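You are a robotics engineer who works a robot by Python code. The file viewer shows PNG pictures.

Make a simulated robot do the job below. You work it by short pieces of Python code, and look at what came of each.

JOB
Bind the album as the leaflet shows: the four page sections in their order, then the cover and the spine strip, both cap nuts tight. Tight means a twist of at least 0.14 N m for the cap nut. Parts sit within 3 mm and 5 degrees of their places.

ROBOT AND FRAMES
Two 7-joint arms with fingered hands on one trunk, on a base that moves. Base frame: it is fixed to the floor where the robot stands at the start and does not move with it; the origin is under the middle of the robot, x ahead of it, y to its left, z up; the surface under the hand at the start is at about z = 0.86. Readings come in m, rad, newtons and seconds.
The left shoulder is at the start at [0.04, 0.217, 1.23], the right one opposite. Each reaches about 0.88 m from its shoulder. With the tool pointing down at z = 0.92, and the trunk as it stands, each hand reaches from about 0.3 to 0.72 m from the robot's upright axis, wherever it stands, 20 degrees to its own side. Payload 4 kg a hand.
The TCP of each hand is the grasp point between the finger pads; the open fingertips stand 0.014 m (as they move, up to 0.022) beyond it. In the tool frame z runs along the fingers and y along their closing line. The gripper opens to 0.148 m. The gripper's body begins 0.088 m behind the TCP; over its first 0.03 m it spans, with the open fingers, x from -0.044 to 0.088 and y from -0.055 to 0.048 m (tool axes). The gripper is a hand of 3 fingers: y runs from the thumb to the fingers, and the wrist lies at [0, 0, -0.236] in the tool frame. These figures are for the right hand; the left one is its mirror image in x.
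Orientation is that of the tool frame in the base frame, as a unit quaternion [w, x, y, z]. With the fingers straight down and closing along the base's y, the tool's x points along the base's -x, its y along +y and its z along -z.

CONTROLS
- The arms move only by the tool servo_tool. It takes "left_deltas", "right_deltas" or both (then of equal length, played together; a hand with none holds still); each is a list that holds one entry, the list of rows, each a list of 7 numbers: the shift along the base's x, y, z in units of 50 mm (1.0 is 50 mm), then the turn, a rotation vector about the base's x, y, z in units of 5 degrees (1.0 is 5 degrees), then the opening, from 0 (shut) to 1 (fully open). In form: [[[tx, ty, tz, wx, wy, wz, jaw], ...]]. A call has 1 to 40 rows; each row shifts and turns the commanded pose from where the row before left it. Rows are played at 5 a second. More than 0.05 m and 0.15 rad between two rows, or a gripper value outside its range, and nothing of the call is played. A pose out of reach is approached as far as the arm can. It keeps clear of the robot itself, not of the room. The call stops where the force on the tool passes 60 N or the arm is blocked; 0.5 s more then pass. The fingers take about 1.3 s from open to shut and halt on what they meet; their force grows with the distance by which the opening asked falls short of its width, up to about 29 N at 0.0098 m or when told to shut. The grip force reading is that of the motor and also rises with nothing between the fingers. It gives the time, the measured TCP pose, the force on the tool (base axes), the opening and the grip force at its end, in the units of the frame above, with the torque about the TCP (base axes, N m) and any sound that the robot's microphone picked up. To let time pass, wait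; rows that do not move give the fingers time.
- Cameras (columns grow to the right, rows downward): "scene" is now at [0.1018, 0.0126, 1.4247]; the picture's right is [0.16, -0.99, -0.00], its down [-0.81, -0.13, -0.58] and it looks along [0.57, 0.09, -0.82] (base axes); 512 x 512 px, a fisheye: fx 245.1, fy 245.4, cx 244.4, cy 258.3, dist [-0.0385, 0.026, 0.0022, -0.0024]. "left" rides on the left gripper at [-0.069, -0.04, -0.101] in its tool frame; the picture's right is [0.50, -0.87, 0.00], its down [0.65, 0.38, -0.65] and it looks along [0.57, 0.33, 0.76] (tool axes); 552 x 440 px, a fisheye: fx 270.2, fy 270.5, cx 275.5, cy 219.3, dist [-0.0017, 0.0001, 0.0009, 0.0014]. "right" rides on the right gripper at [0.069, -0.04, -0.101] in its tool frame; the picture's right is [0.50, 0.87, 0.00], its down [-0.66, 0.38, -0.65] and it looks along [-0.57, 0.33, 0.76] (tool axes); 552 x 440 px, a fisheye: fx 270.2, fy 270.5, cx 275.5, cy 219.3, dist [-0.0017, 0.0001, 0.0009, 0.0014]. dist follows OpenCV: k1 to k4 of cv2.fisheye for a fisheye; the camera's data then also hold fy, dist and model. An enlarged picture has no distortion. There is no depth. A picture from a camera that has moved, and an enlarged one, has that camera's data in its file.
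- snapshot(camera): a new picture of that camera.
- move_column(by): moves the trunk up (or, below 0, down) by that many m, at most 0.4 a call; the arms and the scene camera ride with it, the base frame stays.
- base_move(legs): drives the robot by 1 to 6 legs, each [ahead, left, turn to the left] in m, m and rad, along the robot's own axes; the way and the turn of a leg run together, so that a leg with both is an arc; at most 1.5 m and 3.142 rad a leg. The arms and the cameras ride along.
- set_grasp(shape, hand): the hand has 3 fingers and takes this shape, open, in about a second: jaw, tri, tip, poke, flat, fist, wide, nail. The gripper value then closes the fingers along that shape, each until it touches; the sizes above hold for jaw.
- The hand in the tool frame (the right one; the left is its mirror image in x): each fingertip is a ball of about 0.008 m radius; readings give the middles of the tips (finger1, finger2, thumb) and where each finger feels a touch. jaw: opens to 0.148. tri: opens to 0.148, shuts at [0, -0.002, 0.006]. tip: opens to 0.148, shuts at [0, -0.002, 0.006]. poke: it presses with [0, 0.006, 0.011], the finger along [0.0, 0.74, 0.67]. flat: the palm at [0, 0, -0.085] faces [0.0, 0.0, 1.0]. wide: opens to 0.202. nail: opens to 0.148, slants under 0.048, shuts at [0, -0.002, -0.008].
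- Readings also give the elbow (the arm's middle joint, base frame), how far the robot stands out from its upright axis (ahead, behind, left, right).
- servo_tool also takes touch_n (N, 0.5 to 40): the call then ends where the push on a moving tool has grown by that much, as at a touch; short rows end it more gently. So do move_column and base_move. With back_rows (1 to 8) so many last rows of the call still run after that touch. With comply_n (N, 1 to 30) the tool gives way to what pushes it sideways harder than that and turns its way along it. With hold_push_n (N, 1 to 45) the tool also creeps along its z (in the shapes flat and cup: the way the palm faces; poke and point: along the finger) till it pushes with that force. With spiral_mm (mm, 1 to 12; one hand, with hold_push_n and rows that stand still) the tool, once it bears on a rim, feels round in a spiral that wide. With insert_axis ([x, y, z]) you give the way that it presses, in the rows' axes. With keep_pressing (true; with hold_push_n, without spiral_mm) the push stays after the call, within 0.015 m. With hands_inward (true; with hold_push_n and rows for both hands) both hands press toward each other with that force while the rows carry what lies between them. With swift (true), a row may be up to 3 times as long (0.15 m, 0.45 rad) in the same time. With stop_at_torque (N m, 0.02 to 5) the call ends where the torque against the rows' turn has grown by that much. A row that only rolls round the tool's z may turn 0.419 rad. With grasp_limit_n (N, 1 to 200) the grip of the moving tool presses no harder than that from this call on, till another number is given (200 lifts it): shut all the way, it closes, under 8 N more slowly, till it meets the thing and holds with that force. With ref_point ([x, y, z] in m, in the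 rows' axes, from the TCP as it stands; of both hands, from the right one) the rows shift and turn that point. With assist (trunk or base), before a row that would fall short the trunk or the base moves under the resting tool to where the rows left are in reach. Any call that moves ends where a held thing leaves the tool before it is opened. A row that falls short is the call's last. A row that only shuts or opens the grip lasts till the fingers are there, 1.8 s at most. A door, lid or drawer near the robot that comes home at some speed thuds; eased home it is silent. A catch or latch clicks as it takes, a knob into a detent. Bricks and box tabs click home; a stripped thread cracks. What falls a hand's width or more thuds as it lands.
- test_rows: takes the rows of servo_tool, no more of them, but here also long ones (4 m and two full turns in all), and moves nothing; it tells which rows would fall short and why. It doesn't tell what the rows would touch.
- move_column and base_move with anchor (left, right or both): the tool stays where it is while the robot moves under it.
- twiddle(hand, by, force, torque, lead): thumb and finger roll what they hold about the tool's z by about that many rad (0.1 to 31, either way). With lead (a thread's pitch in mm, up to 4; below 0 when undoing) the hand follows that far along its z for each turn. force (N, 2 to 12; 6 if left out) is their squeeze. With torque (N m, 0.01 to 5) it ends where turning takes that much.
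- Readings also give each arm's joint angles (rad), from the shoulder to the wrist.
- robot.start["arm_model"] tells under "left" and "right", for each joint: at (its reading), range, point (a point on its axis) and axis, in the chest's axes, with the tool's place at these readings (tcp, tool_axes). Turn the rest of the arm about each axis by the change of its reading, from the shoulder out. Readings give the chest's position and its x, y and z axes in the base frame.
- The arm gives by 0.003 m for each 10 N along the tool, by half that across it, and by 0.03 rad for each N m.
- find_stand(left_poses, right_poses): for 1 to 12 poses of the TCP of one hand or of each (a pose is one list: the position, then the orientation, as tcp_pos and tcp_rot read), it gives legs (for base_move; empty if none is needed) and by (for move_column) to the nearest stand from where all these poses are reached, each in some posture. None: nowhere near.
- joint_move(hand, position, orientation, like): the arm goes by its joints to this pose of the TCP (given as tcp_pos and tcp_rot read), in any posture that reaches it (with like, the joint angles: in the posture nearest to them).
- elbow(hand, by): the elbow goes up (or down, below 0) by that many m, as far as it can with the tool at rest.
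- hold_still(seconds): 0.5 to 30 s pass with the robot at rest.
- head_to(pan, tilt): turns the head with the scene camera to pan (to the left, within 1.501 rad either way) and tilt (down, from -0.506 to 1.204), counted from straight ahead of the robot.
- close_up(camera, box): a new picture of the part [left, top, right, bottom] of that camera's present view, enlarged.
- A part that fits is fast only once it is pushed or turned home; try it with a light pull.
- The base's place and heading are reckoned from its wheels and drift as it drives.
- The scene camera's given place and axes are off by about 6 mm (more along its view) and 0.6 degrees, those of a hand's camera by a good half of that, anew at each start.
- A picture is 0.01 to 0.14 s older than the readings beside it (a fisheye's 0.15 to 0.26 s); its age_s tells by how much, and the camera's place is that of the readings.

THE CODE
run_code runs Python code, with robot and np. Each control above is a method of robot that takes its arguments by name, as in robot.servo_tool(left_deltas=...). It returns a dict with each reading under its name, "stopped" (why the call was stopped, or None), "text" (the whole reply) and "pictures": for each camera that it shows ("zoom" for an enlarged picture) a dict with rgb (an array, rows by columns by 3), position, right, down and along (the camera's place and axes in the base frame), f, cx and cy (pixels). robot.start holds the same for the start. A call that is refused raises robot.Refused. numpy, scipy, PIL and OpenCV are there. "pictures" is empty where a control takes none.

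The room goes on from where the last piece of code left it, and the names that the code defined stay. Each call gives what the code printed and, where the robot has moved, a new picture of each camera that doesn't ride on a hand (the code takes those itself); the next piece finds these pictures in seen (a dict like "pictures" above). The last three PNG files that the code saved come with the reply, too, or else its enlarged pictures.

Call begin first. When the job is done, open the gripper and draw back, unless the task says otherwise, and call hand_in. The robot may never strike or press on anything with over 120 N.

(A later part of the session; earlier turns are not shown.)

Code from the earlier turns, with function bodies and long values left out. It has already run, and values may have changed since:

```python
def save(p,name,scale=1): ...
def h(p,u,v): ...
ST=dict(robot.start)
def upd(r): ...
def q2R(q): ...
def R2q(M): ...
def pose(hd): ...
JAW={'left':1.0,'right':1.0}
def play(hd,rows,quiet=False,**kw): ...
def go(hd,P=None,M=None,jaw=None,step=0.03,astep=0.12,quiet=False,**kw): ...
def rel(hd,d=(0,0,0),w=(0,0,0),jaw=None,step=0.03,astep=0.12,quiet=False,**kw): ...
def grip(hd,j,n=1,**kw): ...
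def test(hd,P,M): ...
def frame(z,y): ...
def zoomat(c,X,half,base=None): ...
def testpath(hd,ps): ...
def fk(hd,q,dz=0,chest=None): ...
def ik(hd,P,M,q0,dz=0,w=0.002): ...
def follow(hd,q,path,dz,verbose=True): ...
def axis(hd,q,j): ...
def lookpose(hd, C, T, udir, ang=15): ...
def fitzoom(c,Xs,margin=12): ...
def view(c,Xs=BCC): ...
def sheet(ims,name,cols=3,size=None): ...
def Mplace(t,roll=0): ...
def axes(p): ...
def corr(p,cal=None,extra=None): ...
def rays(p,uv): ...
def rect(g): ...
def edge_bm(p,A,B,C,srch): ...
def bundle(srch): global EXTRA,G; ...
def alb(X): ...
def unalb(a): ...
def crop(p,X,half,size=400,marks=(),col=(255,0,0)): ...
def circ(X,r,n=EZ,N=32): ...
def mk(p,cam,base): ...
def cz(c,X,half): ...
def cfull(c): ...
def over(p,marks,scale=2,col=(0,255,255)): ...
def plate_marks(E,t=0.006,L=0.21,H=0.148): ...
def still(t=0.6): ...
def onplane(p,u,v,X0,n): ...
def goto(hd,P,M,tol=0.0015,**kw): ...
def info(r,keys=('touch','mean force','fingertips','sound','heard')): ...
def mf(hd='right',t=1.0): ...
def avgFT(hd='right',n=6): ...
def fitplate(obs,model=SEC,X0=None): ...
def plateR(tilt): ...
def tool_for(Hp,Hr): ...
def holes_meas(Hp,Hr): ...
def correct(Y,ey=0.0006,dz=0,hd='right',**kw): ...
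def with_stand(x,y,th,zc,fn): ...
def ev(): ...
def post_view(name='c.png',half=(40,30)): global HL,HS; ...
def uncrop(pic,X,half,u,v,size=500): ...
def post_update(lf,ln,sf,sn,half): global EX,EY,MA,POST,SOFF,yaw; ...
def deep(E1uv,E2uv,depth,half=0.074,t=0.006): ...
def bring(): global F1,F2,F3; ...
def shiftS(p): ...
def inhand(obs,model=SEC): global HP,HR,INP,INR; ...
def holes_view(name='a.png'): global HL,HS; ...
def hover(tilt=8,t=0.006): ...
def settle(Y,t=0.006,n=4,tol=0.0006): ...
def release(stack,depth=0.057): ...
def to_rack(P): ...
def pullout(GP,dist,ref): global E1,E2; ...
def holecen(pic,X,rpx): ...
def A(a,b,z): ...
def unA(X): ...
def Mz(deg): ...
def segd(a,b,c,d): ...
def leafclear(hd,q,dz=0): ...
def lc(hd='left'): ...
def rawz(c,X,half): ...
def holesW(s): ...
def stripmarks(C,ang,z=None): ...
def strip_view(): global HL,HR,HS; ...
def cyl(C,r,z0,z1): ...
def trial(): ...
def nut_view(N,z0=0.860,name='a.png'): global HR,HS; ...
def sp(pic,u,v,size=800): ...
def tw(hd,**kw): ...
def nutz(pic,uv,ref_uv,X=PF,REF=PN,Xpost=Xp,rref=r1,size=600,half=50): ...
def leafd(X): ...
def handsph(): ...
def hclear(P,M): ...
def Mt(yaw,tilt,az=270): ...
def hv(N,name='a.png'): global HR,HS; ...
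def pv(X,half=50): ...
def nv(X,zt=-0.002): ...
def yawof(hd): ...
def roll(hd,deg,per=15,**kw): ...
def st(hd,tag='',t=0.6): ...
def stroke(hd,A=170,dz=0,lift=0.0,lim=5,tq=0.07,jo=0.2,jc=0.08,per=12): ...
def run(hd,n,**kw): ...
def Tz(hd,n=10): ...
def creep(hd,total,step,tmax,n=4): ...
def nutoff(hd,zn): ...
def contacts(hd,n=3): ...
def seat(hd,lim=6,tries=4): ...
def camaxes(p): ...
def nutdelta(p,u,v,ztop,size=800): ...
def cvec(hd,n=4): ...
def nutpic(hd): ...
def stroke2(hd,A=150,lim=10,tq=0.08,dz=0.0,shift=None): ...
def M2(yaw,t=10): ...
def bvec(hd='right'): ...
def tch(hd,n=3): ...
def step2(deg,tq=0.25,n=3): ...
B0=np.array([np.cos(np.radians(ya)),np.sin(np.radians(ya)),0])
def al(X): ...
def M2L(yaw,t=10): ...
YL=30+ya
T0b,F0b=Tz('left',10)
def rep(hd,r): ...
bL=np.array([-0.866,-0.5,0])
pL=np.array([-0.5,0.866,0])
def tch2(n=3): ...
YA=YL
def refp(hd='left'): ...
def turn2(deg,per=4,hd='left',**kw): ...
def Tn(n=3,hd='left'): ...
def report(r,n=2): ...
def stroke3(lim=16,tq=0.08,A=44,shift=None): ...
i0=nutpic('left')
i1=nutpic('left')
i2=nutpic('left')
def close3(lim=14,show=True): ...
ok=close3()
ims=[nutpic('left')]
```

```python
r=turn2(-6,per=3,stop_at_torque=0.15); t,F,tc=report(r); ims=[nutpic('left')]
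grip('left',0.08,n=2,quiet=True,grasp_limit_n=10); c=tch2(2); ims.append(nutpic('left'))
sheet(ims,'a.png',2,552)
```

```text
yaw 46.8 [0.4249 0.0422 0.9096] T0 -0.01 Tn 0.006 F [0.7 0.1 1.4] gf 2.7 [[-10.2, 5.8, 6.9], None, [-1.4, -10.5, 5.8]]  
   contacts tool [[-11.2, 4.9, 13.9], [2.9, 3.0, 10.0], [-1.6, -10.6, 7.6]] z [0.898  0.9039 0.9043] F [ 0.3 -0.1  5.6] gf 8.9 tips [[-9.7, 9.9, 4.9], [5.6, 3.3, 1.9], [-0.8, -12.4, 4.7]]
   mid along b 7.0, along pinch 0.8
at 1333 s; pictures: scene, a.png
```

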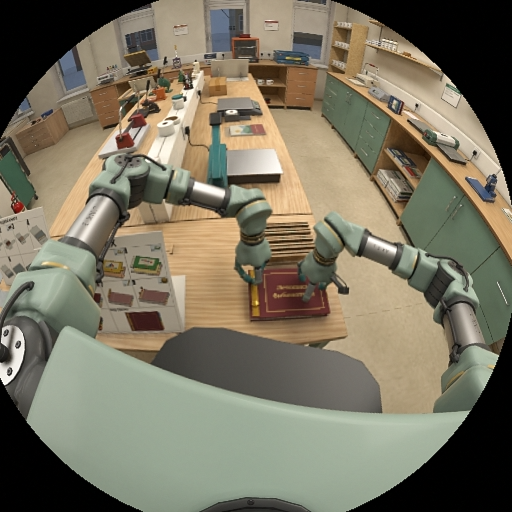

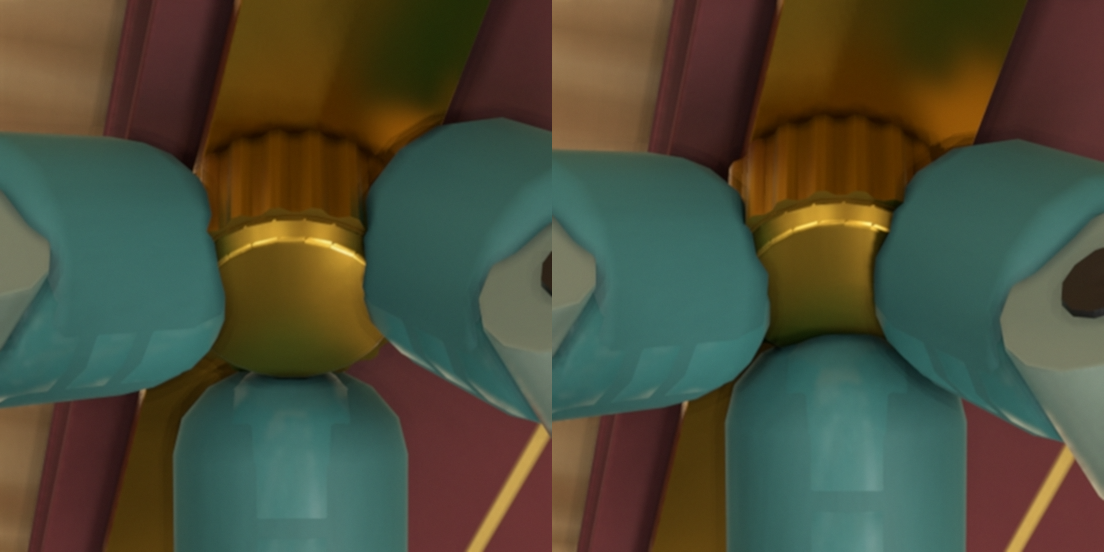

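```python
grip('left',0.2,n=2,quiet=True); st('left','open')
turn2(YA+10-yawof('left'),per=6); rel('left',-0.0005*B0,quiet=True); st('left','open'); ims=[nutpic('left')]
NT=0.0072*bL+np.array([0,0,0.0058])
def tipdist(): 
    t=np.array(ST['left_fingertips']); return np.linalg.norm(t[0]-t[2])*1e3
def close3(lim=14):
    grip('left',0.15,n=1,quiet=True,grasp_limit_n=5); grip('left',0.11,n=1,quiet=True,grasp_limit_n=5); c=tch2(2); print('   tipdist %.1f'%tipdist())
    if not (c@bL<0.0090) or tipdist()<29.5: return False
    grip('left',0.08,n=2,quiet=True,grasp_limit_n=min(10,lim)); grip('left',0.04,n=2,quiet=True,grasp_limit_n=lim); c=tch2(2); print('   tipdist %.1f'%tipdist())
    return bool(c@bL<0.0092 and c@bL>0.004 and tipdist()>27)
ok=close3(); ims.append(nutpic('left'))
if ok:
    for k in range(3):
        r=turn2(-7,per=3,stop_at_torque=0.15); t,F,tc=report(r); ims.append(nutpic('left')); print('   tipdist %.1f'%tipdist())
        if t>0.1 or r['stopped'] or np.linalg.norm(F)>6: break
sheet(ims,'a.png',3,552)
```

```text
open p [0.4239 0.0417 0.913 ] yaw 46.9 F [0.27, -0.2, 0.11] Tz 0.01 w 0.0295 gf 0.0 touch None j7 0.297 
open p [0.4239 0.0414 0.91  ] yaw 44.3 F [0.01, 0.29, -0.28] Tz -0.02 w 0.0294 gf 0.1 touch None j7 0.25 
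   contacts tool [[-11.0, 3.9, 6.4], [nan, nan, nan], [-2.2, -12.2, 5.3]] z [0.903     nan 0.9041] F [ 1.6  0.8 -0. ] gf 3.0 tips [[-15.9, 9.0, 6.7], [13.1, 7.0, 3.3], [0.3, -18.7, 4.8]]
   mid along b 7.8, along pinch -0.3
   tipdist 32.1
   contacts tool [[-10.3, 5.5, 5.2], [5.2, 2.7, 6.5], [-0.8, -10.8, 5.2]] z [0.9044 0.9054 0.9045] F [0.6 0.8 0. ] gf 9.3 tips [[-14.1, 7.5, 4.8], [9.0, 4.7, 2.2], [-0.7, -16.7, 4.5]]
   mid along b 6.1, along pinch 0.5
   tipdist 27.7
  yaw 37.3 [0.4242 0.0428 0.9106] T0 0.03 Tn 0.017 F [0.3 1.5 0.5] gf 9.3 [[-9.6, 3.9, 4.9], [4.0, 2.6, 6.3], [-1.1, -11.7, 4.7]]  
   tipdist 27.7
  yaw 30.6 [0.4242 0.0433 0.9104] T0 0.01 Tn 0.016 F [1.  0.7 0.4] gf 9.4 [[-10.1, 4.2, 5.0], [4.2, 1.9, 6.1], [-0.8, -10.9, 4.4]]  
   tipdist 27.7
  yaw 23.4 [0.4244 0.0429 0.9131] T0 0.00 Tn 0.011 F [1.9 0.5 5.7] gf 5.2 [[-10.3, 4.1, 7.3], [5.6, 3.3, 8.4], [-1.6, -11.0, 5.5]]  
   tipdist 25.5
at 1350 s; pictures: scene, a.png
```

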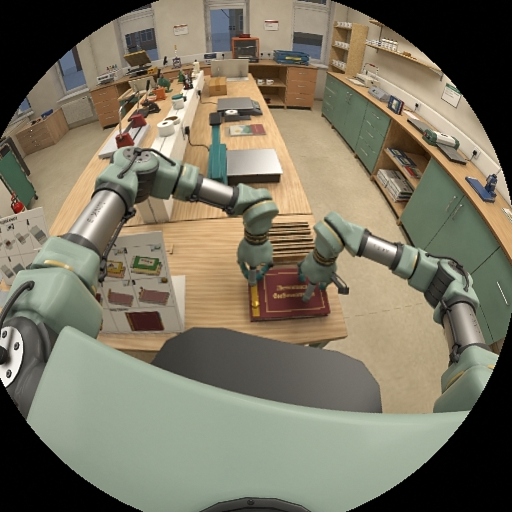

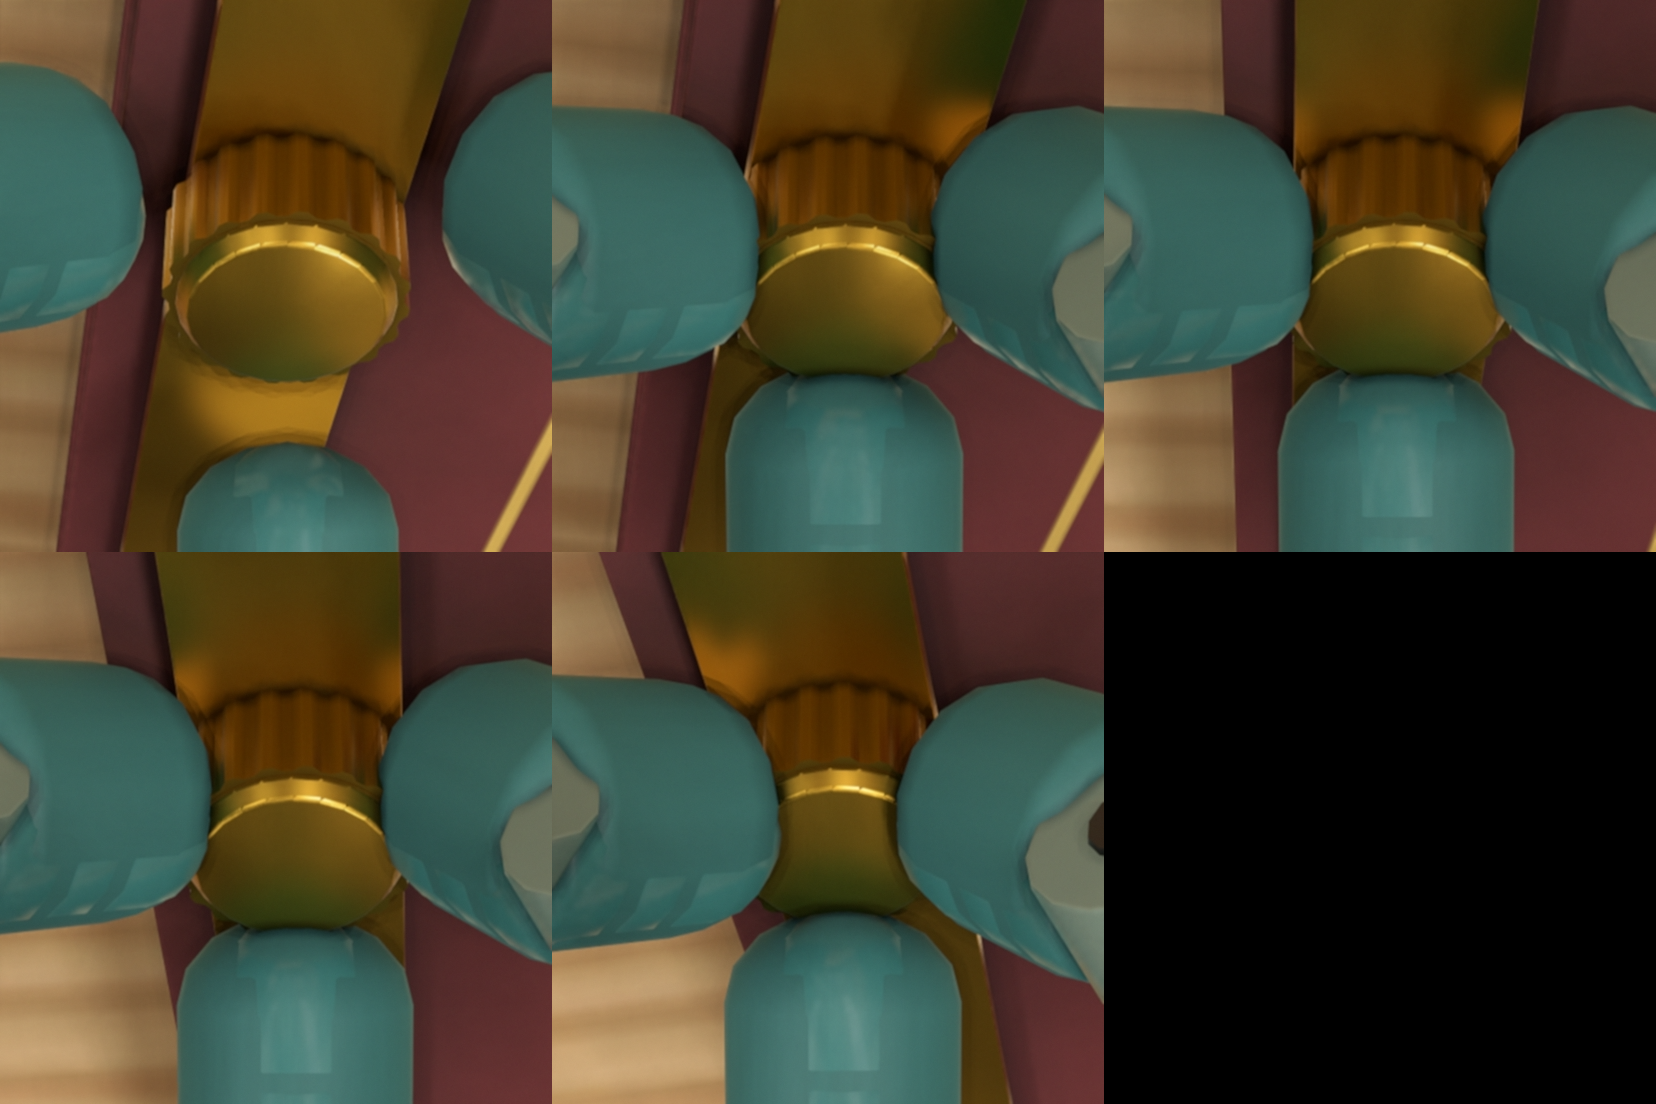

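```python
grip('left',0.17,n=2,quiet=True); turn2(YA-yawof('left'),per=6); st('left','open')
r=rel('left',(0,0,-0.005),step=0.0004,touch_n=1.3); st('left','touch'); i0=nutpic('left')
def stroke4(A=36,tq=0.06,jc=0.105,lim=5):
    grip('left',0.175,n=1,quiet=True); turn2((YA+A/2)-yawof('left'),per=7)
    grip('left',0.15,n=1,quiet=True,grasp_limit_n=lim); grip('left',jc,n=1,quiet=True,grasp_limit_n=lim)
    a=nutpic('left'); r=turn2(-A,per=4,stop_at_torque=tq); t,F,tc=report(r); b=nutpic('left'); print('   tipdist %.1f'%tipdist())
    return r,t,F,tc,a,b
ims=[]
for k in range(3):
    r,t,F,tc,a,b=stroke4(); ims+=[a,b]
    if r['stopped'] or t>0.04 or np.linalg.norm(F)>4 or tipdist()<29: break
sheet(ims,'a.png',4,450)
```

```text
open p [0.4228 0.0431 0.9089] yaw 34.6 F [-0.23, -0.35, 0.08] Tz 0.01 w 0.0251 gf 0.1 touch None j7 0.079 
left t=1355.8 p [0.4228 0.0422 0.9092] F [0.0, 0.1, 0.6] w 0.0259 gf 0.1 [[-0.0191, 0.0058, 0.0143], None, None] STOP:stopped in row 5 (left hand): the force on the tool changed by as much as was asked; the commanded pose now lies on the row's line, as far along as the tool got
touch p [0.4228 0.0421 0.9092] yaw 34.6 F [-0.05, 0.14, 0.42] Tz 0.0 w 0.0258 gf 0.1 touch [(20.0, 15.4), None, None] j7 0.079 
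  yaw 16.4 [0.4257 0.0441 0.9115] T0 0.00 Tn 0.020 F [ 0.8 -1.8  7. ] gf 3.5 [[-9.4, 4.5, 5.1], None, None]  
   tipdist 26.5
at 1363 s; pictures: scene, a.png
```

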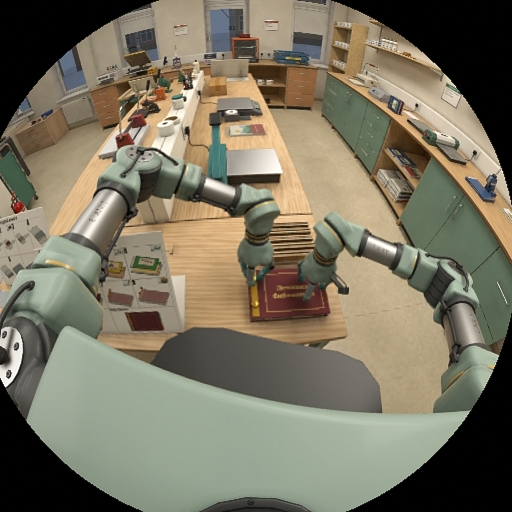

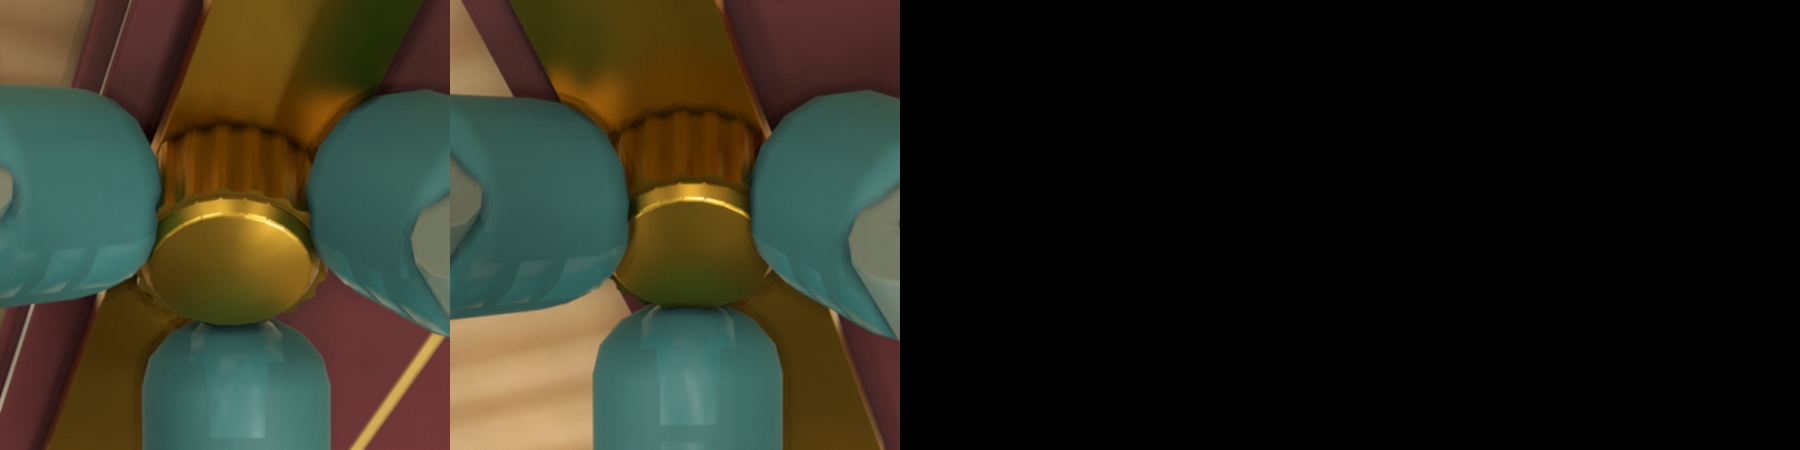

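```python
grip('left',0.19,n=2,quiet=True); rel('left',(0,0,0.001),quiet=True); turn2(YA-yawof('left'),per=6); st('left','open')
NT=0.0082*bL+np.array([0,0,0.0058])
P,M=pose('left'); rel('left',np.array([0.4218,0.0425,0.9105])-P,quiet=True); rel('left',(0,0,0),jaw=0.21,quiet=True)
r=rel('left',(0,0,-0.004),step=0.0004,touch_n=1.2); st('left','touch'); rel('left',(0,0,0.0006),quiet=True)
def lightgrip(bt=0.0086,tries=3):
    for k in range(tries):
        grip('left',0.16,n=1,quiet=True,grasp_limit_n=5); grip('left',0.12,n=1,quiet=True,grasp_limit_n=5); c=tch2(3); print('   tipdist %.1f'%tipdist(),pose('left')[0].round(4))
        if np.isnan(c).any(): return False
        eb=c@bL-bt; ep=c@pL
        if abs(eb)<0.0006 and abs(ep)<0.001: return True
        M=pose('left')[1]; d=M@(1.3*eb*bL+0.8*ep*pL); d[2]=0
        grip('left',0.18,n=1,quiet=True); rel('left',d,quiet=True)
    return False
print(lightgrip()); sheet([nutpic('left')],'a.png',1,552)
```

```text
open p [0.423  0.0427 0.9106] yaw 34.3 F [0.11, 0.13, -0.21] Tz 0.0 w 0.0289 gf 0.1 touch None j7 0.065 
left t=1369.4 p [0.4212 0.0424 0.9086] F [0.1, 0.0, 0.8] w 0.0327 gf 0.0 [None, None, [-0.0052, -0.0253, 0.0149]] STOP:stopped in row 4 (left hand): the force on the tool changed by as much as was asked; the commanded pose now lies on the row's line, as far along as the tool got
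touch p [0.4214 0.0422 0.9091] yaw 34.3 F [0.34, -0.01, 1.83] Tz 0.01 w 0.0309 gf 0.1 touch [None, None, (25.2, 15.1)] j7 0.072 
   contacts tool [[-10.8, 4.1, 5.2], [nan, nan, nan], [-1.1, -12.0, 5.3]] z [0.9025    nan 0.9025] F [ 0.4  0.3 -0.1] gf 2.9 tips [[-15.0, 8.2, 5.2], [12.6, 7.1, 3.5], [0.7, -18.3, 4.5]]
   mid along b 7.1, along pinch -0.4
   tipdist 30.8 [0.4216 0.0423 0.909 ]
   contacts tool [[-11.7, 5.0, 6.6], [nan, nan, nan], [-1.8, -11.5, 5.7]] z [0.9008    nan 0.9017] F [ 1.8  0.5 -0.3] gf 4.6 tips [[-15.3, 8.9, 5.9], [9.3, 4.4, 3.0], [0.8, -16.4, 5.5]]
   mid along b 7.4, along pinch 0.6
   tipdist 30.0 [0.4215 0.041  0.9087]
   contacts tool [[-10.9, 5.4, 5.7], [nan, nan, nan], [-2.6, -13.2, 6.1]] z [0.9021    nan 0.9013] F [1.2 0.3 0.3] gf 4.6 tips [[-15.0, 9.0, 5.0], [9.9, 5.9, 3.6], [0.2, -18.4, 6.3]]
   mid along b 7.8, along pinch -0.0
   tipdist 31.4 [0.4195 0.0428 0.9089]
False
at 1386 s; pictures: scene, a.png
```

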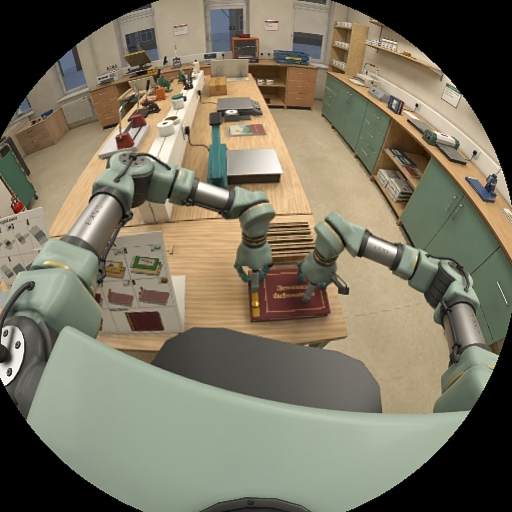

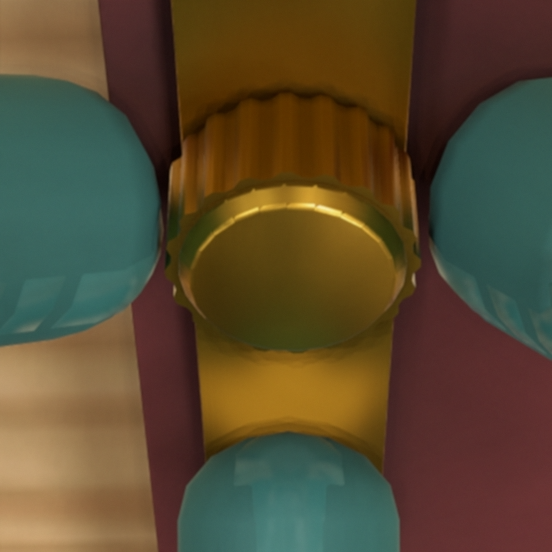

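```python
st('left','L'); st('right','R')
print(JAW, YL, YA, bL, pL, T0b, F0b, refp('left'))
a=robot.snapshot(camera='left')['pictures']['left']; b=robot.snapshot(camera='right')['pictures']['right']; s=robot.snapshot(camera='scene')['pictures']['scene']
sheet([a,b,s,nutpic('left')],'now.png',cols=2,size=700)
```

```text
L p [0.4167 0.0419 0.9092] yaw 34.3 F [0.08, -0.01, 0.28] Tz -0.02 w 0.0274 gf 0.1 touch None j7 0.089 
R p [ 0.4026 -0.1234  0.9064] yaw 4.7 F [-0.54, 0.16, 12.26] Tz 0.04 w 0.0497 gf 0.1 touch [(33.4, 14.7), (32.5, 14.8), (35.6, 15.4)] j7 2.007 
{'left': 0.18, 'right': 0.34} 34.419685018677114 34.419685018677114 [-0.866 -0.5    0.   ] [-0.5    0.866  0.   ] [-0.001 -0.002 -0.011] [ 0.207 -0.042  0.027] [0.006989335416635385, 0.0005649615646187004, 0.0]
at 1387 s; pictures: scene, now.png
```

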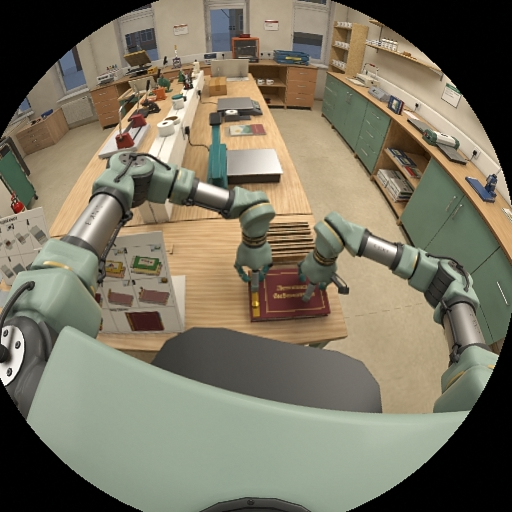

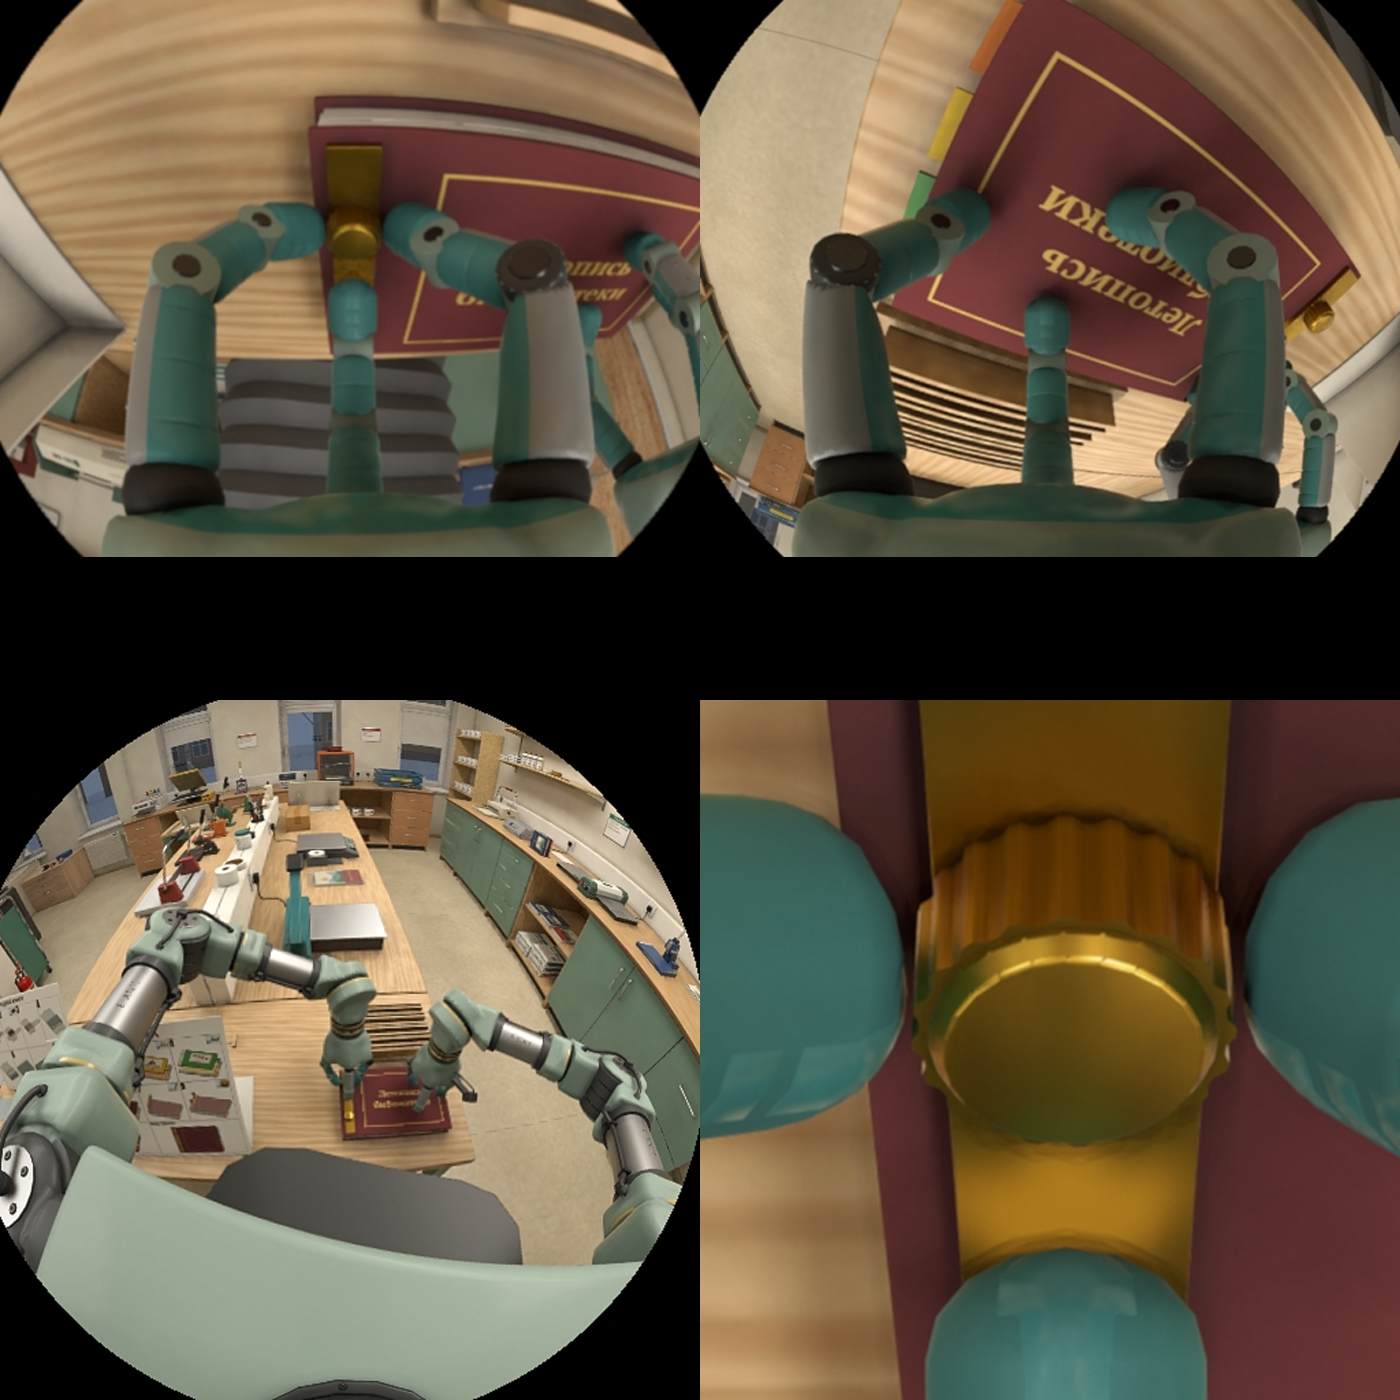

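```python
grip('left',0.16,n=1,quiet=True,grasp_limit_n=5); grip('left',0.12,n=1,quiet=True,grasp_limit_n=5); c=tch2(4); print(tipdist(),pose('left')[0])
save(nutpic('left'),'n.png')
```

```text
contacts tool [[-11.6, 3.9, 5.2], [nan, nan, nan], [-4.0, -14.3, 4.5]] z [0.9024    nan 0.9026] F [ 0.6  0.5 -0. ] gf 4.4 tips [[-15.0, 9.1, 5.6], [9.3, 5.2, 3.0], [0.5, -17.9, 5.2]]
   mid along b 9.3, along pinch -0.6
31.1353496848839 [0.4169 0.0421 0.909 ]
at 1391 s; pictures: scene, n.png
```

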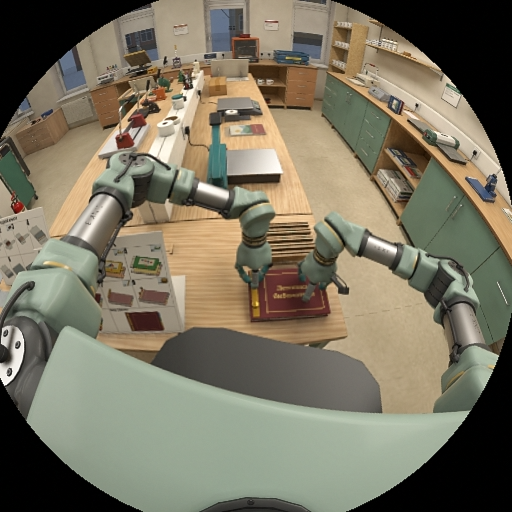

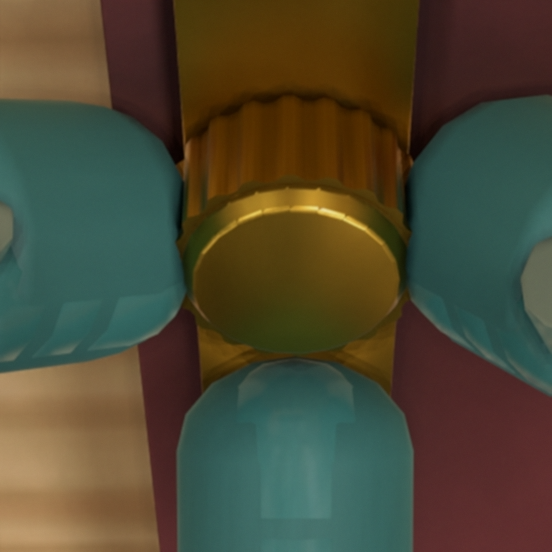

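```python
grip('left',0.08,n=1,quiet=True,grasp_limit_n=8); c=tch2(2); print(tipdist())
ims=[nutpic('left')]
for k in range(3):
    r=turn2(-4.5,per=4.5); report(r,3); ims.append(nutpic('left'))
c=tch2(2); print(tipdist())
sheet(ims,'n.png',cols=4,size=440)
```

```text
contacts tool [[-12.3, 4.2, 5.8], [nan, nan, nan], [-3.7, -14.4, 5.7]] z [0.9019    nan 0.9017] F [-0.1  0.4  0.2] gf 4.5 tips [[-15.3, 9.0, 5.8], [9.4, 5.0, 3.4], [0.5, -18.5, 5.9]]
   mid along b 9.5, along pinch -0.4
31.715926598477292
  yaw 29.7 [0.4172 0.0425 0.91  ] T0 0.00 Tn -0.007 F [0.7 0.6 0. ] gf 7.2 [[-11.0, 3.8, 6.3], None, [-2.9, -13.3, 5.0]]  
  yaw 25.6 [0.4171 0.0429 0.9096] T0 0.06 Tn 0.037 F [0.5 1.  0.2] gf 8.4 [[-11.1, 3.4, 6.0], [1.3, 0.0, 4.0], [-3.2, -12.8, 5.8]]  
  yaw 21.0 [0.4176 0.0433 0.9086] T0 0.07 Tn 0.047 F [-0.1  1.1 -0.1] gf 8.1 [[-12.8, 4.3, 5.2], [0.4, -0.4, 4.0], [-2.9, -14.1, 5.2]]  
   contacts tool [[-12.1, 3.6, 5.6], [-0.5, 0.0, 3.8], [-2.8, -12.9, 4.8]] z [0.9016 0.9048 0.9024] F [ 0.3  1.3 -0. ] gf 7.4 tips [[-15.2, 8.4, 5.5], [5.6, 2.9, 0.7], [1.1, -16.2, 5.2]]
   mid along b 8.8, along pinch -0.3
29.511692598019515
at 1400 s; pictures: scene, n.png
```

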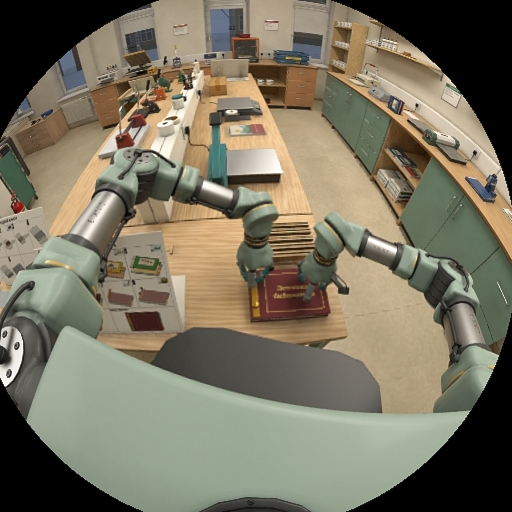

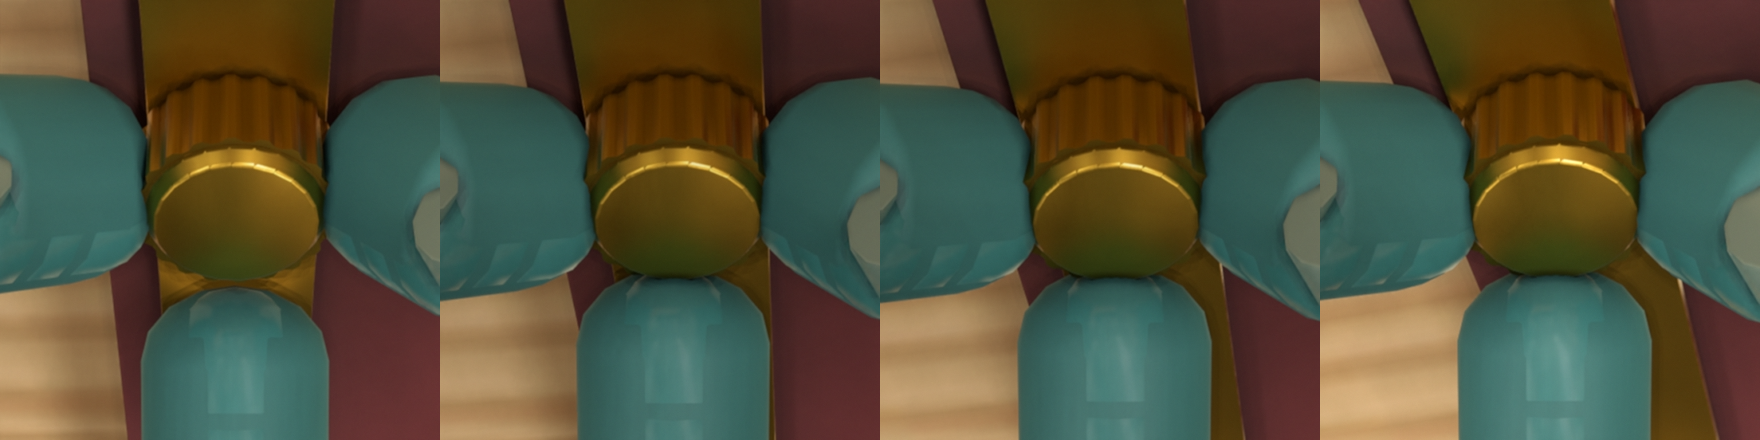

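```python
def back(to=14,jo=0.19):
    grip('left',jo,n=1,quiet=True)
    d=YL+to-yawof('left'); r=turn2(d,per=6); 
    t,F=Tn(1); print('back yaw %.1f'%yawof('left'),pose('left')[0].round(4),'F',F.round(1),r.get('left_touch'))
back(14)
grip('left',0.16,n=1,quiet=True,grasp_limit_n=5); grip('left',0.12,n=1,quiet=True,grasp_limit_n=5); c=tch2(3); print(tipdist())
grip('left',0.05,n=2,quiet=True,grasp_limit_n=8); c=tch2(2); print(tipdist())
grip('left',0.0,n=2,quiet=True,grasp_limit_n=12); c=tch2(2); print(tipdist())
save(nutpic('left'),'n.png')
```

```text
back yaw 48.0 [0.4186 0.0403 0.9099] F [0.  0.1 0.3] None
   contacts tool [[-11.9, 3.7, 5.1], [nan, nan, nan], [-3.0, -12.9, 4.9]] z [0.9033    nan 0.9036] F [0.8 0.3 0. ] gf 2.7 tips [[-15.8, 9.4, 3.9], [12.3, 6.8, 3.3], [-0.2, -19.4, 5.1]]
   mid along b 8.7, along pinch -0.3
32.77560068099439
   contacts tool [[-12.3, 3.7, 5.9], [nan, nan, nan], [-3.0, -13.2, 4.8]] z [0.9027    nan 0.9038] F [1.  0.5 0.1] gf 3.6 tips [[-14.9, 9.0, 5.6], [12.5, 6.6, 4.2], [-0.2, -19.4, 5.1]]
   mid along b 9.0, along pinch -0.3
31.982807881735464
   contacts tool [[-11.4, 4.0, 5.1], [nan, nan, nan], [-3.4, -13.1, 4.8]] z [0.9033    nan 0.9033] F [ 1.2 -0.1 -0.1] gf 5.5 tips [[-13.6, 9.3, 5.3], [8.9, 6.1, 2.0], [0.0, -17.5, 5.3]]
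   mid along b 8.6, along pinch -0.3
30.05328601001894
at 1411 s; pictures: scene, n.png
```

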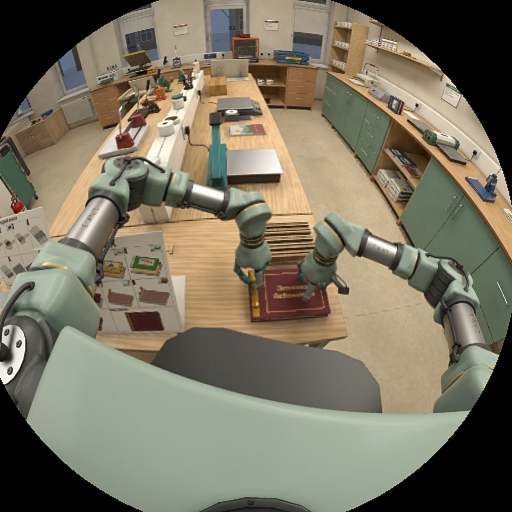

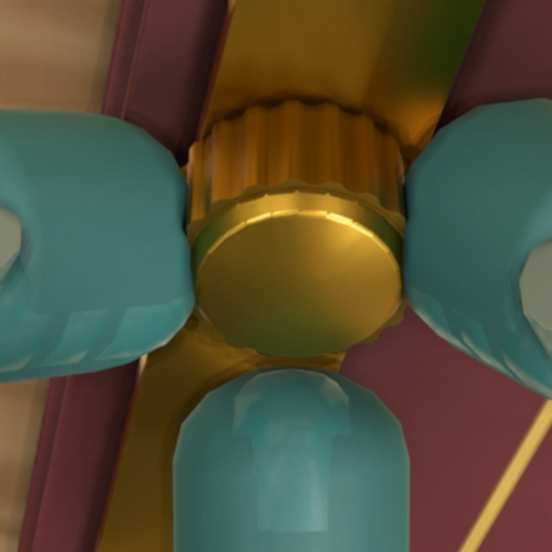

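```python
grip('left',0.0,n=6,quiet=True,grasp_limit_n=12); c=tch2(2); print(tipdist())
ims=[nutpic('left')]
for k in range(6):
    r=turn2(-4.7,per=4.7); t,F,tc=report(r,3); ims.append(nutpic('left'))
    if abs(F[2])>3 or t>0.2: break
c=tch2(2); print(tipdist())
sheet(ims,'n.png',cols=4,size=440)
```

```text
contacts tool [[-11.0, 4.0, 4.6], [nan, nan, nan], [-3.0, -13.6, 5.2]] z [0.9039    nan 0.903 ] F [0.7 0.4 0.1] gf 5.5 tips [[-13.6, 9.3, 5.3], [8.9, 6.1, 2.0], [0.0, -17.5, 5.3]]
   mid along b 8.5, along pinch -0.7
30.05328601001894
  yaw 43.6 [0.4187 0.0423 0.9109] T0 0.01 Tn 0.035 F [0.8 0.6 0.5] gf 6.3 [[-11.6, 4.2, 4.8], None, [-3.1, -12.4, 4.8]]  
  yaw 39.2 [0.4185 0.0428 0.9109] T0 0.04 Tn 0.044 F [0.6 1.  0.6] gf 8.5 [[-11.7, 3.6, 4.5], None, [-3.3, -12.8, 5.4]]  
  yaw 34.2 [0.4186 0.0414 0.9095] T0 0.03 Tn 0.010 F [-0.   0.6 -0. ] gf 8.7 [[-11.9, 3.8, 5.2], [1.7, 0.8, 5.2], [-2.3, -13.0, 5.0]]  
  yaw 29.4 [0.4184 0.0425 0.9102] T0 0.02 Tn 0.023 F [0.1 0.6 0.2] gf 8.5 [[-11.5, 4.2, 5.0], [0.9, 0.6, 5.2], [-2.3, -13.3, 5.1]]  
  yaw 24.8 [0.4182 0.0434 0.9087] T0 0.01 Tn 0.023 F [0.5 1.1 0.1] gf 8.5 [[-11.6, 4.4, 5.3], [1.2, 0.6, 5.2], [-3.7, -13.1, 5.6]]  
  yaw 20.3 [0.4182 0.0439 0.9089] T0 0.04 Tn 0.038 F [ 0.4  1.3 -0.1] gf 8.7 [[-12.2, 3.8, 5.4], None, [-1.5, -13.2, 5.3]]  
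   contacts tool [[-11.8, 3.3, 5.4], [0.4, 0.5, 5.8], [-2.1, -13.4, 4.9]] z [0.902  0.9033 0.9027] F [ 0.9  1.  -0. ] gf 8.3 tips [[-13.6, 9.3, 5.3], [6.3, 3.9, 0.8], [0.1, -17.0, 4.7]]
   mid along b 8.6, along pinch -0.9
29.660411325536266
at 1427 s; pictures: scene, n.png
```

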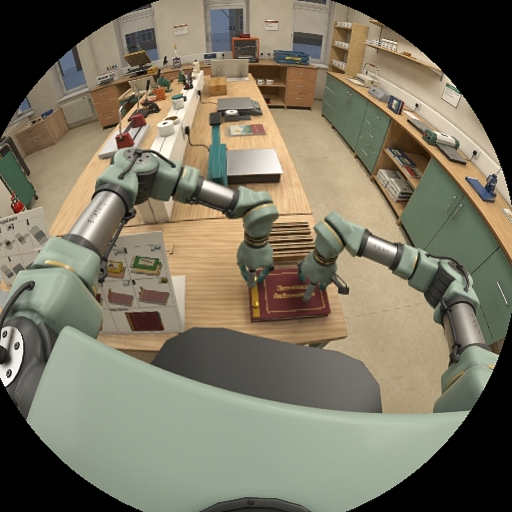

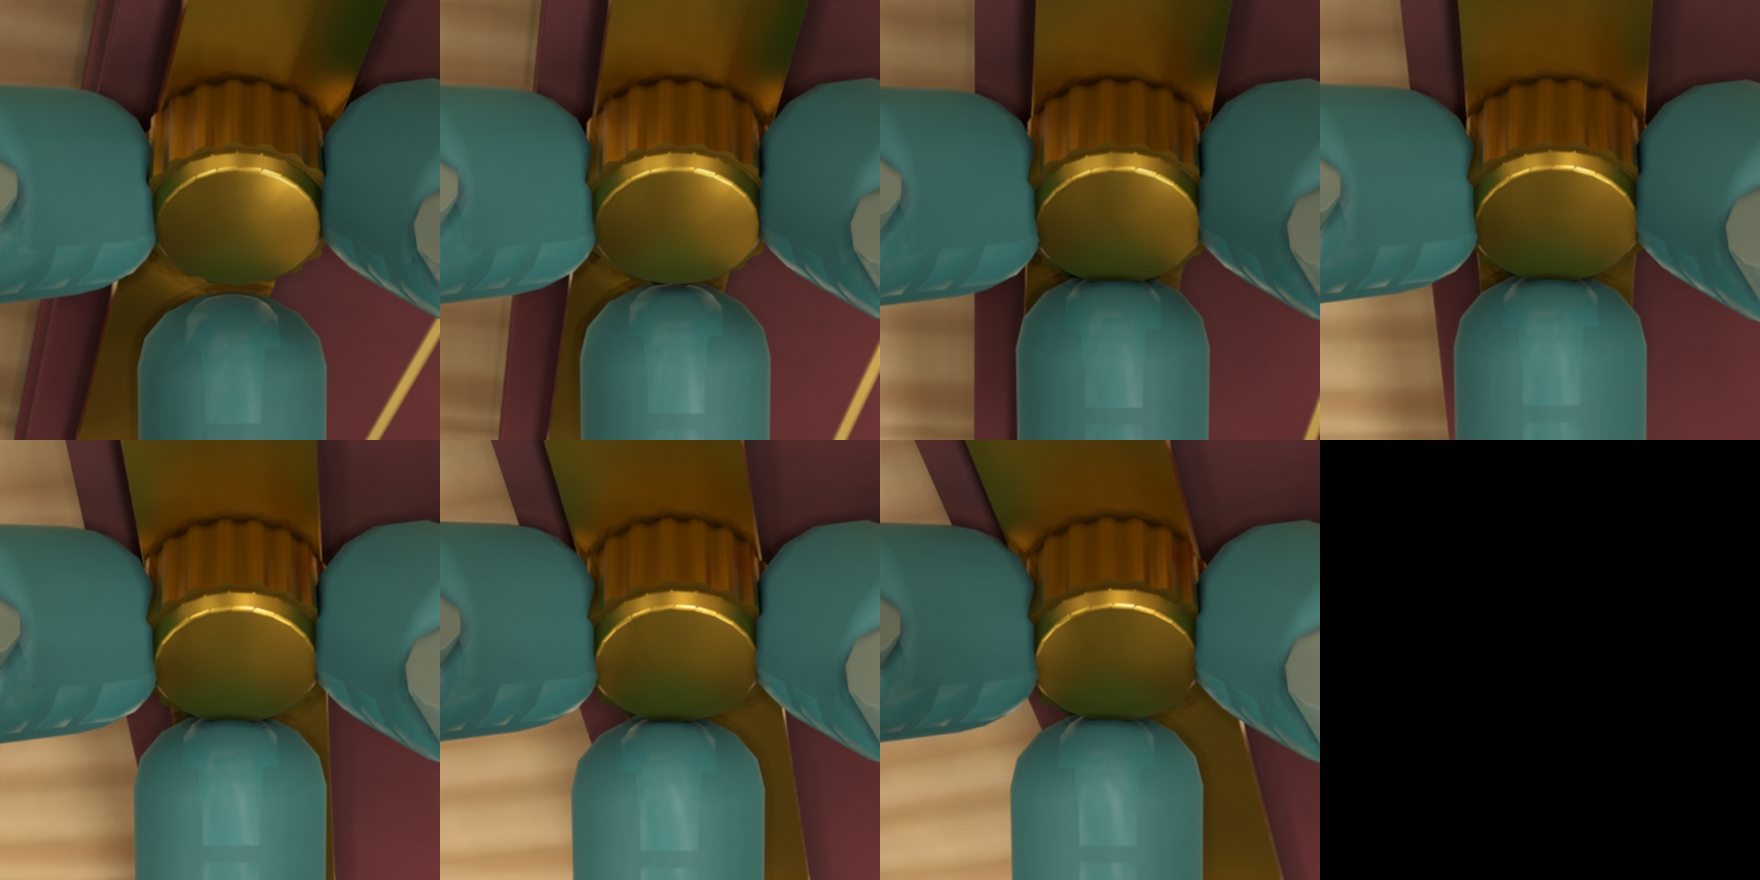

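```python
def stroke5(lim=12,A=14,thr=0.08):
    back(A)
    grip('left',0.16,n=1,quiet=True,grasp_limit_n=5); grip('left',0.12,n=1,quiet=True,grasp_limit_n=5)
    grip('left',0.0,n=3,quiet=True,grasp_limit_n=lim); c=tch2(2); print('   tipdist %.1f'%tipdist())
    if np.isnan(c).any() or tipdist()<27.5: return 'bad',[nutpic('left')]
    ims=[nutpic('left')]
    for k in range(3):
        r=turn2(-2*A/3,per=4.7); t,F,tc=report(r,2)
        if abs(F[2])>3 or np.hypot(F[0],F[1])>4: return 'force',ims+[nutpic('left')]
        if t>thr: return 'torque',ims+[nutpic('left')]
    return 'ok',ims+[nutpic('left')]
allim=[]
for i in range(4):
    s,ims=stroke5(); allim+=ims; print(s)
    if s!='ok': break
sheet(allim,'n.png',cols=4,size=440)
```

```text
back yaw 48.1 [0.4149 0.0413 0.909 ] F [ 0.3  0.1 -0.2] None
   contacts tool [[-10.5, 4.2, 4.9], [0.2, 0.4, 5.2], [-2.2, -13.4, 5.6]] z [0.9031 0.9042 0.9022] F [ 0.  -0.8  0.5] gf 11.7 tips [[-13.3, 9.4, 4.9], [5.2, 1.6, 1.2], [-0.6, -17.7, 6.0]]
   mid along b 7.8, along pinch -0.8
   tipdist 29.9
  yaw 38.8 [0.4174 0.0413 0.9109] T0 0.01 Tn 0.032 F [-1.9  0.9  0.3] gf 13.1 [[-11.5, 4.5, 5.1], [-0.6, 0.0, 4.9], [-1.9, -12.7, 5.8]]  
  yaw 29.7 [0.4166 0.0444 0.9098] T0 0.05 Tn 0.038 F [-0.6  1.1  0. ] gf 11.8 [[-11.3, 4.0, 5.0], [-0.3, -0.2, 4.8], [-2.3, -12.9, 5.5]]  
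  yaw 20.4 [0.4172 0.0447 0.9088] T0 0.01 Tn 0.022 F [1.  1.8 0.9] gf 12.3 [[-11.2, 3.5, 4.6], [-0.2, 0.0, 5.1], [-1.9, -12.5, 5.9]]  
ok
back yaw 48.1 [0.418  0.0393 0.9092] F [0.  0.4 0.2] None
   contacts tool [[-10.0, 4.5, 4.4], [0.0, 0.2, 3.8], [-2.1, -12.4, 6.2]] z [0.904  0.9058 0.902 ] F [ 1.5 -0.4  0.7] gf 12.2 tips [[-12.3, 9.0, 4.7], [3.7, 1.9, 0.9], [0.6, -17.4, 6.0]]
   mid along b 7.2, along pinch -0.4
   tipdist 29.4
  yaw 39.2 [0.4182 0.0402 0.9102] T0 0.00 Tn 0.034 F [0.4 0.3 0.8] gf 11.6 [[-11.0, 3.8, 5.4], [0.4, 0.5, 5.0], [-2.1, -13.7, 6.7]]  
  yaw 29.7 [0.4178 0.0423 0.9109] T0 0.04 Tn 0.044 F [ 0.3  1.  -0. ] gf 12.5 [[-10.5, 4.4, 5.2], [0.9, 1.2, 4.7], [-2.7, -11.7, 6.7]]  
  yaw 20.3 [0.4183 0.0431 0.9111] T0 0.01 Tn 0.014 F [0.3 1.  0.5] gf 12.3 [[-10.1, 4.0, 4.9], [0.9, 1.1, 4.7], [-1.9, -12.1, 6.7]]  
ok
back yaw 48.6 [0.4181 0.04   0.9094] F [-0.2  0.1  0.2] None
   contacts tool [[-11.3, 4.9, 3.8], [-0.3, -0.4, 4.0], [-2.3, -11.8, 4.8]] z [0.9045 0.9055 0.9035] F [ 0.9 -0.7  0.5] gf 12.4 tips [[-12.9, 9.2, 3.6], [4.9, 1.6, -1.0], [-0.2, -16.0, 4.7]]
   mid along b 7.6, along pinch 0.4
   tipdist 28.2
  yaw 39.3 [0.4177 0.0419 0.9097] T0 0.01 Tn 0.032 F [0.  0.6 1. ] gf 12.1 [[-10.4, 3.1, 3.7], [0.1, -0.3, 4.8], [-2.1, -13.0, 4.1]]  
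  yaw 29.9 [0.4175 0.0431 0.9095] T0 0.04 Tn 0.025 F [0.1 0.8 1.6] gf 11.8 [[-12.7, 4.2, 5.1], [0.1, 0.8, 4.4], [-3.0, -11.8, 4.6]]  
  yaw 20.6 [0.4191 0.0436 0.9095] T0 0.04 Tn 0.041 F [0.9 0.6 0.1] gf 11.8 [[-11.6, 4.2, 4.4], [1.1, 0.2, 4.6], [-2.1, -11.8, 5.1]]  
ok
back yaw 48.4 [0.4184 0.0398 0.9096] F [-0.2 -0.  -0.5] None
   contacts tool [[-10.8, 3.7, 4.0], [0.4, -0.5, 3.2], [-2.1, -12.3, 4.9]] z [0.9042 0.9064 0.9033] F [ 1.5 -0.4 -0. ] gf 12.0 tips [[-13.0, 9.2, 4.7], [4.1, 1.8, -0.7], [-0.1, -16.8, 5.0]]
   mid along b 7.7, along pinch -0.5
   tipdist 29.0
  yaw 39.0 [0.4185 0.0409 0.9108] T0 0.00 Tn 0.049 F [-0.   1.   0.4] gf 5.7 [[-10.9, 4.3, 5.8], [1.1, 1.3, 4.6], [-2.1, -11.7, 5.0]]  
  yaw 29.5 [0.4189 0.0414 0.9099] T0 0.01 Tn 0.066 F [-0.2  0.6 -0.2] gf 5.8 [[-12.0, 4.0, 4.6], None, [-2.0, -12.3, 4.8]]  
  yaw 20.4 [0.4173 0.0442 0.9096] T0 0.02 Tn 0.037 F [ 0.7 -1.   0.2] gf 5.7 [[-12.0, 4.0, 5.2], None, [-1.2, -12.1, 5.0]]  
ok
at 1480 s; pictures: scene, n.png
```

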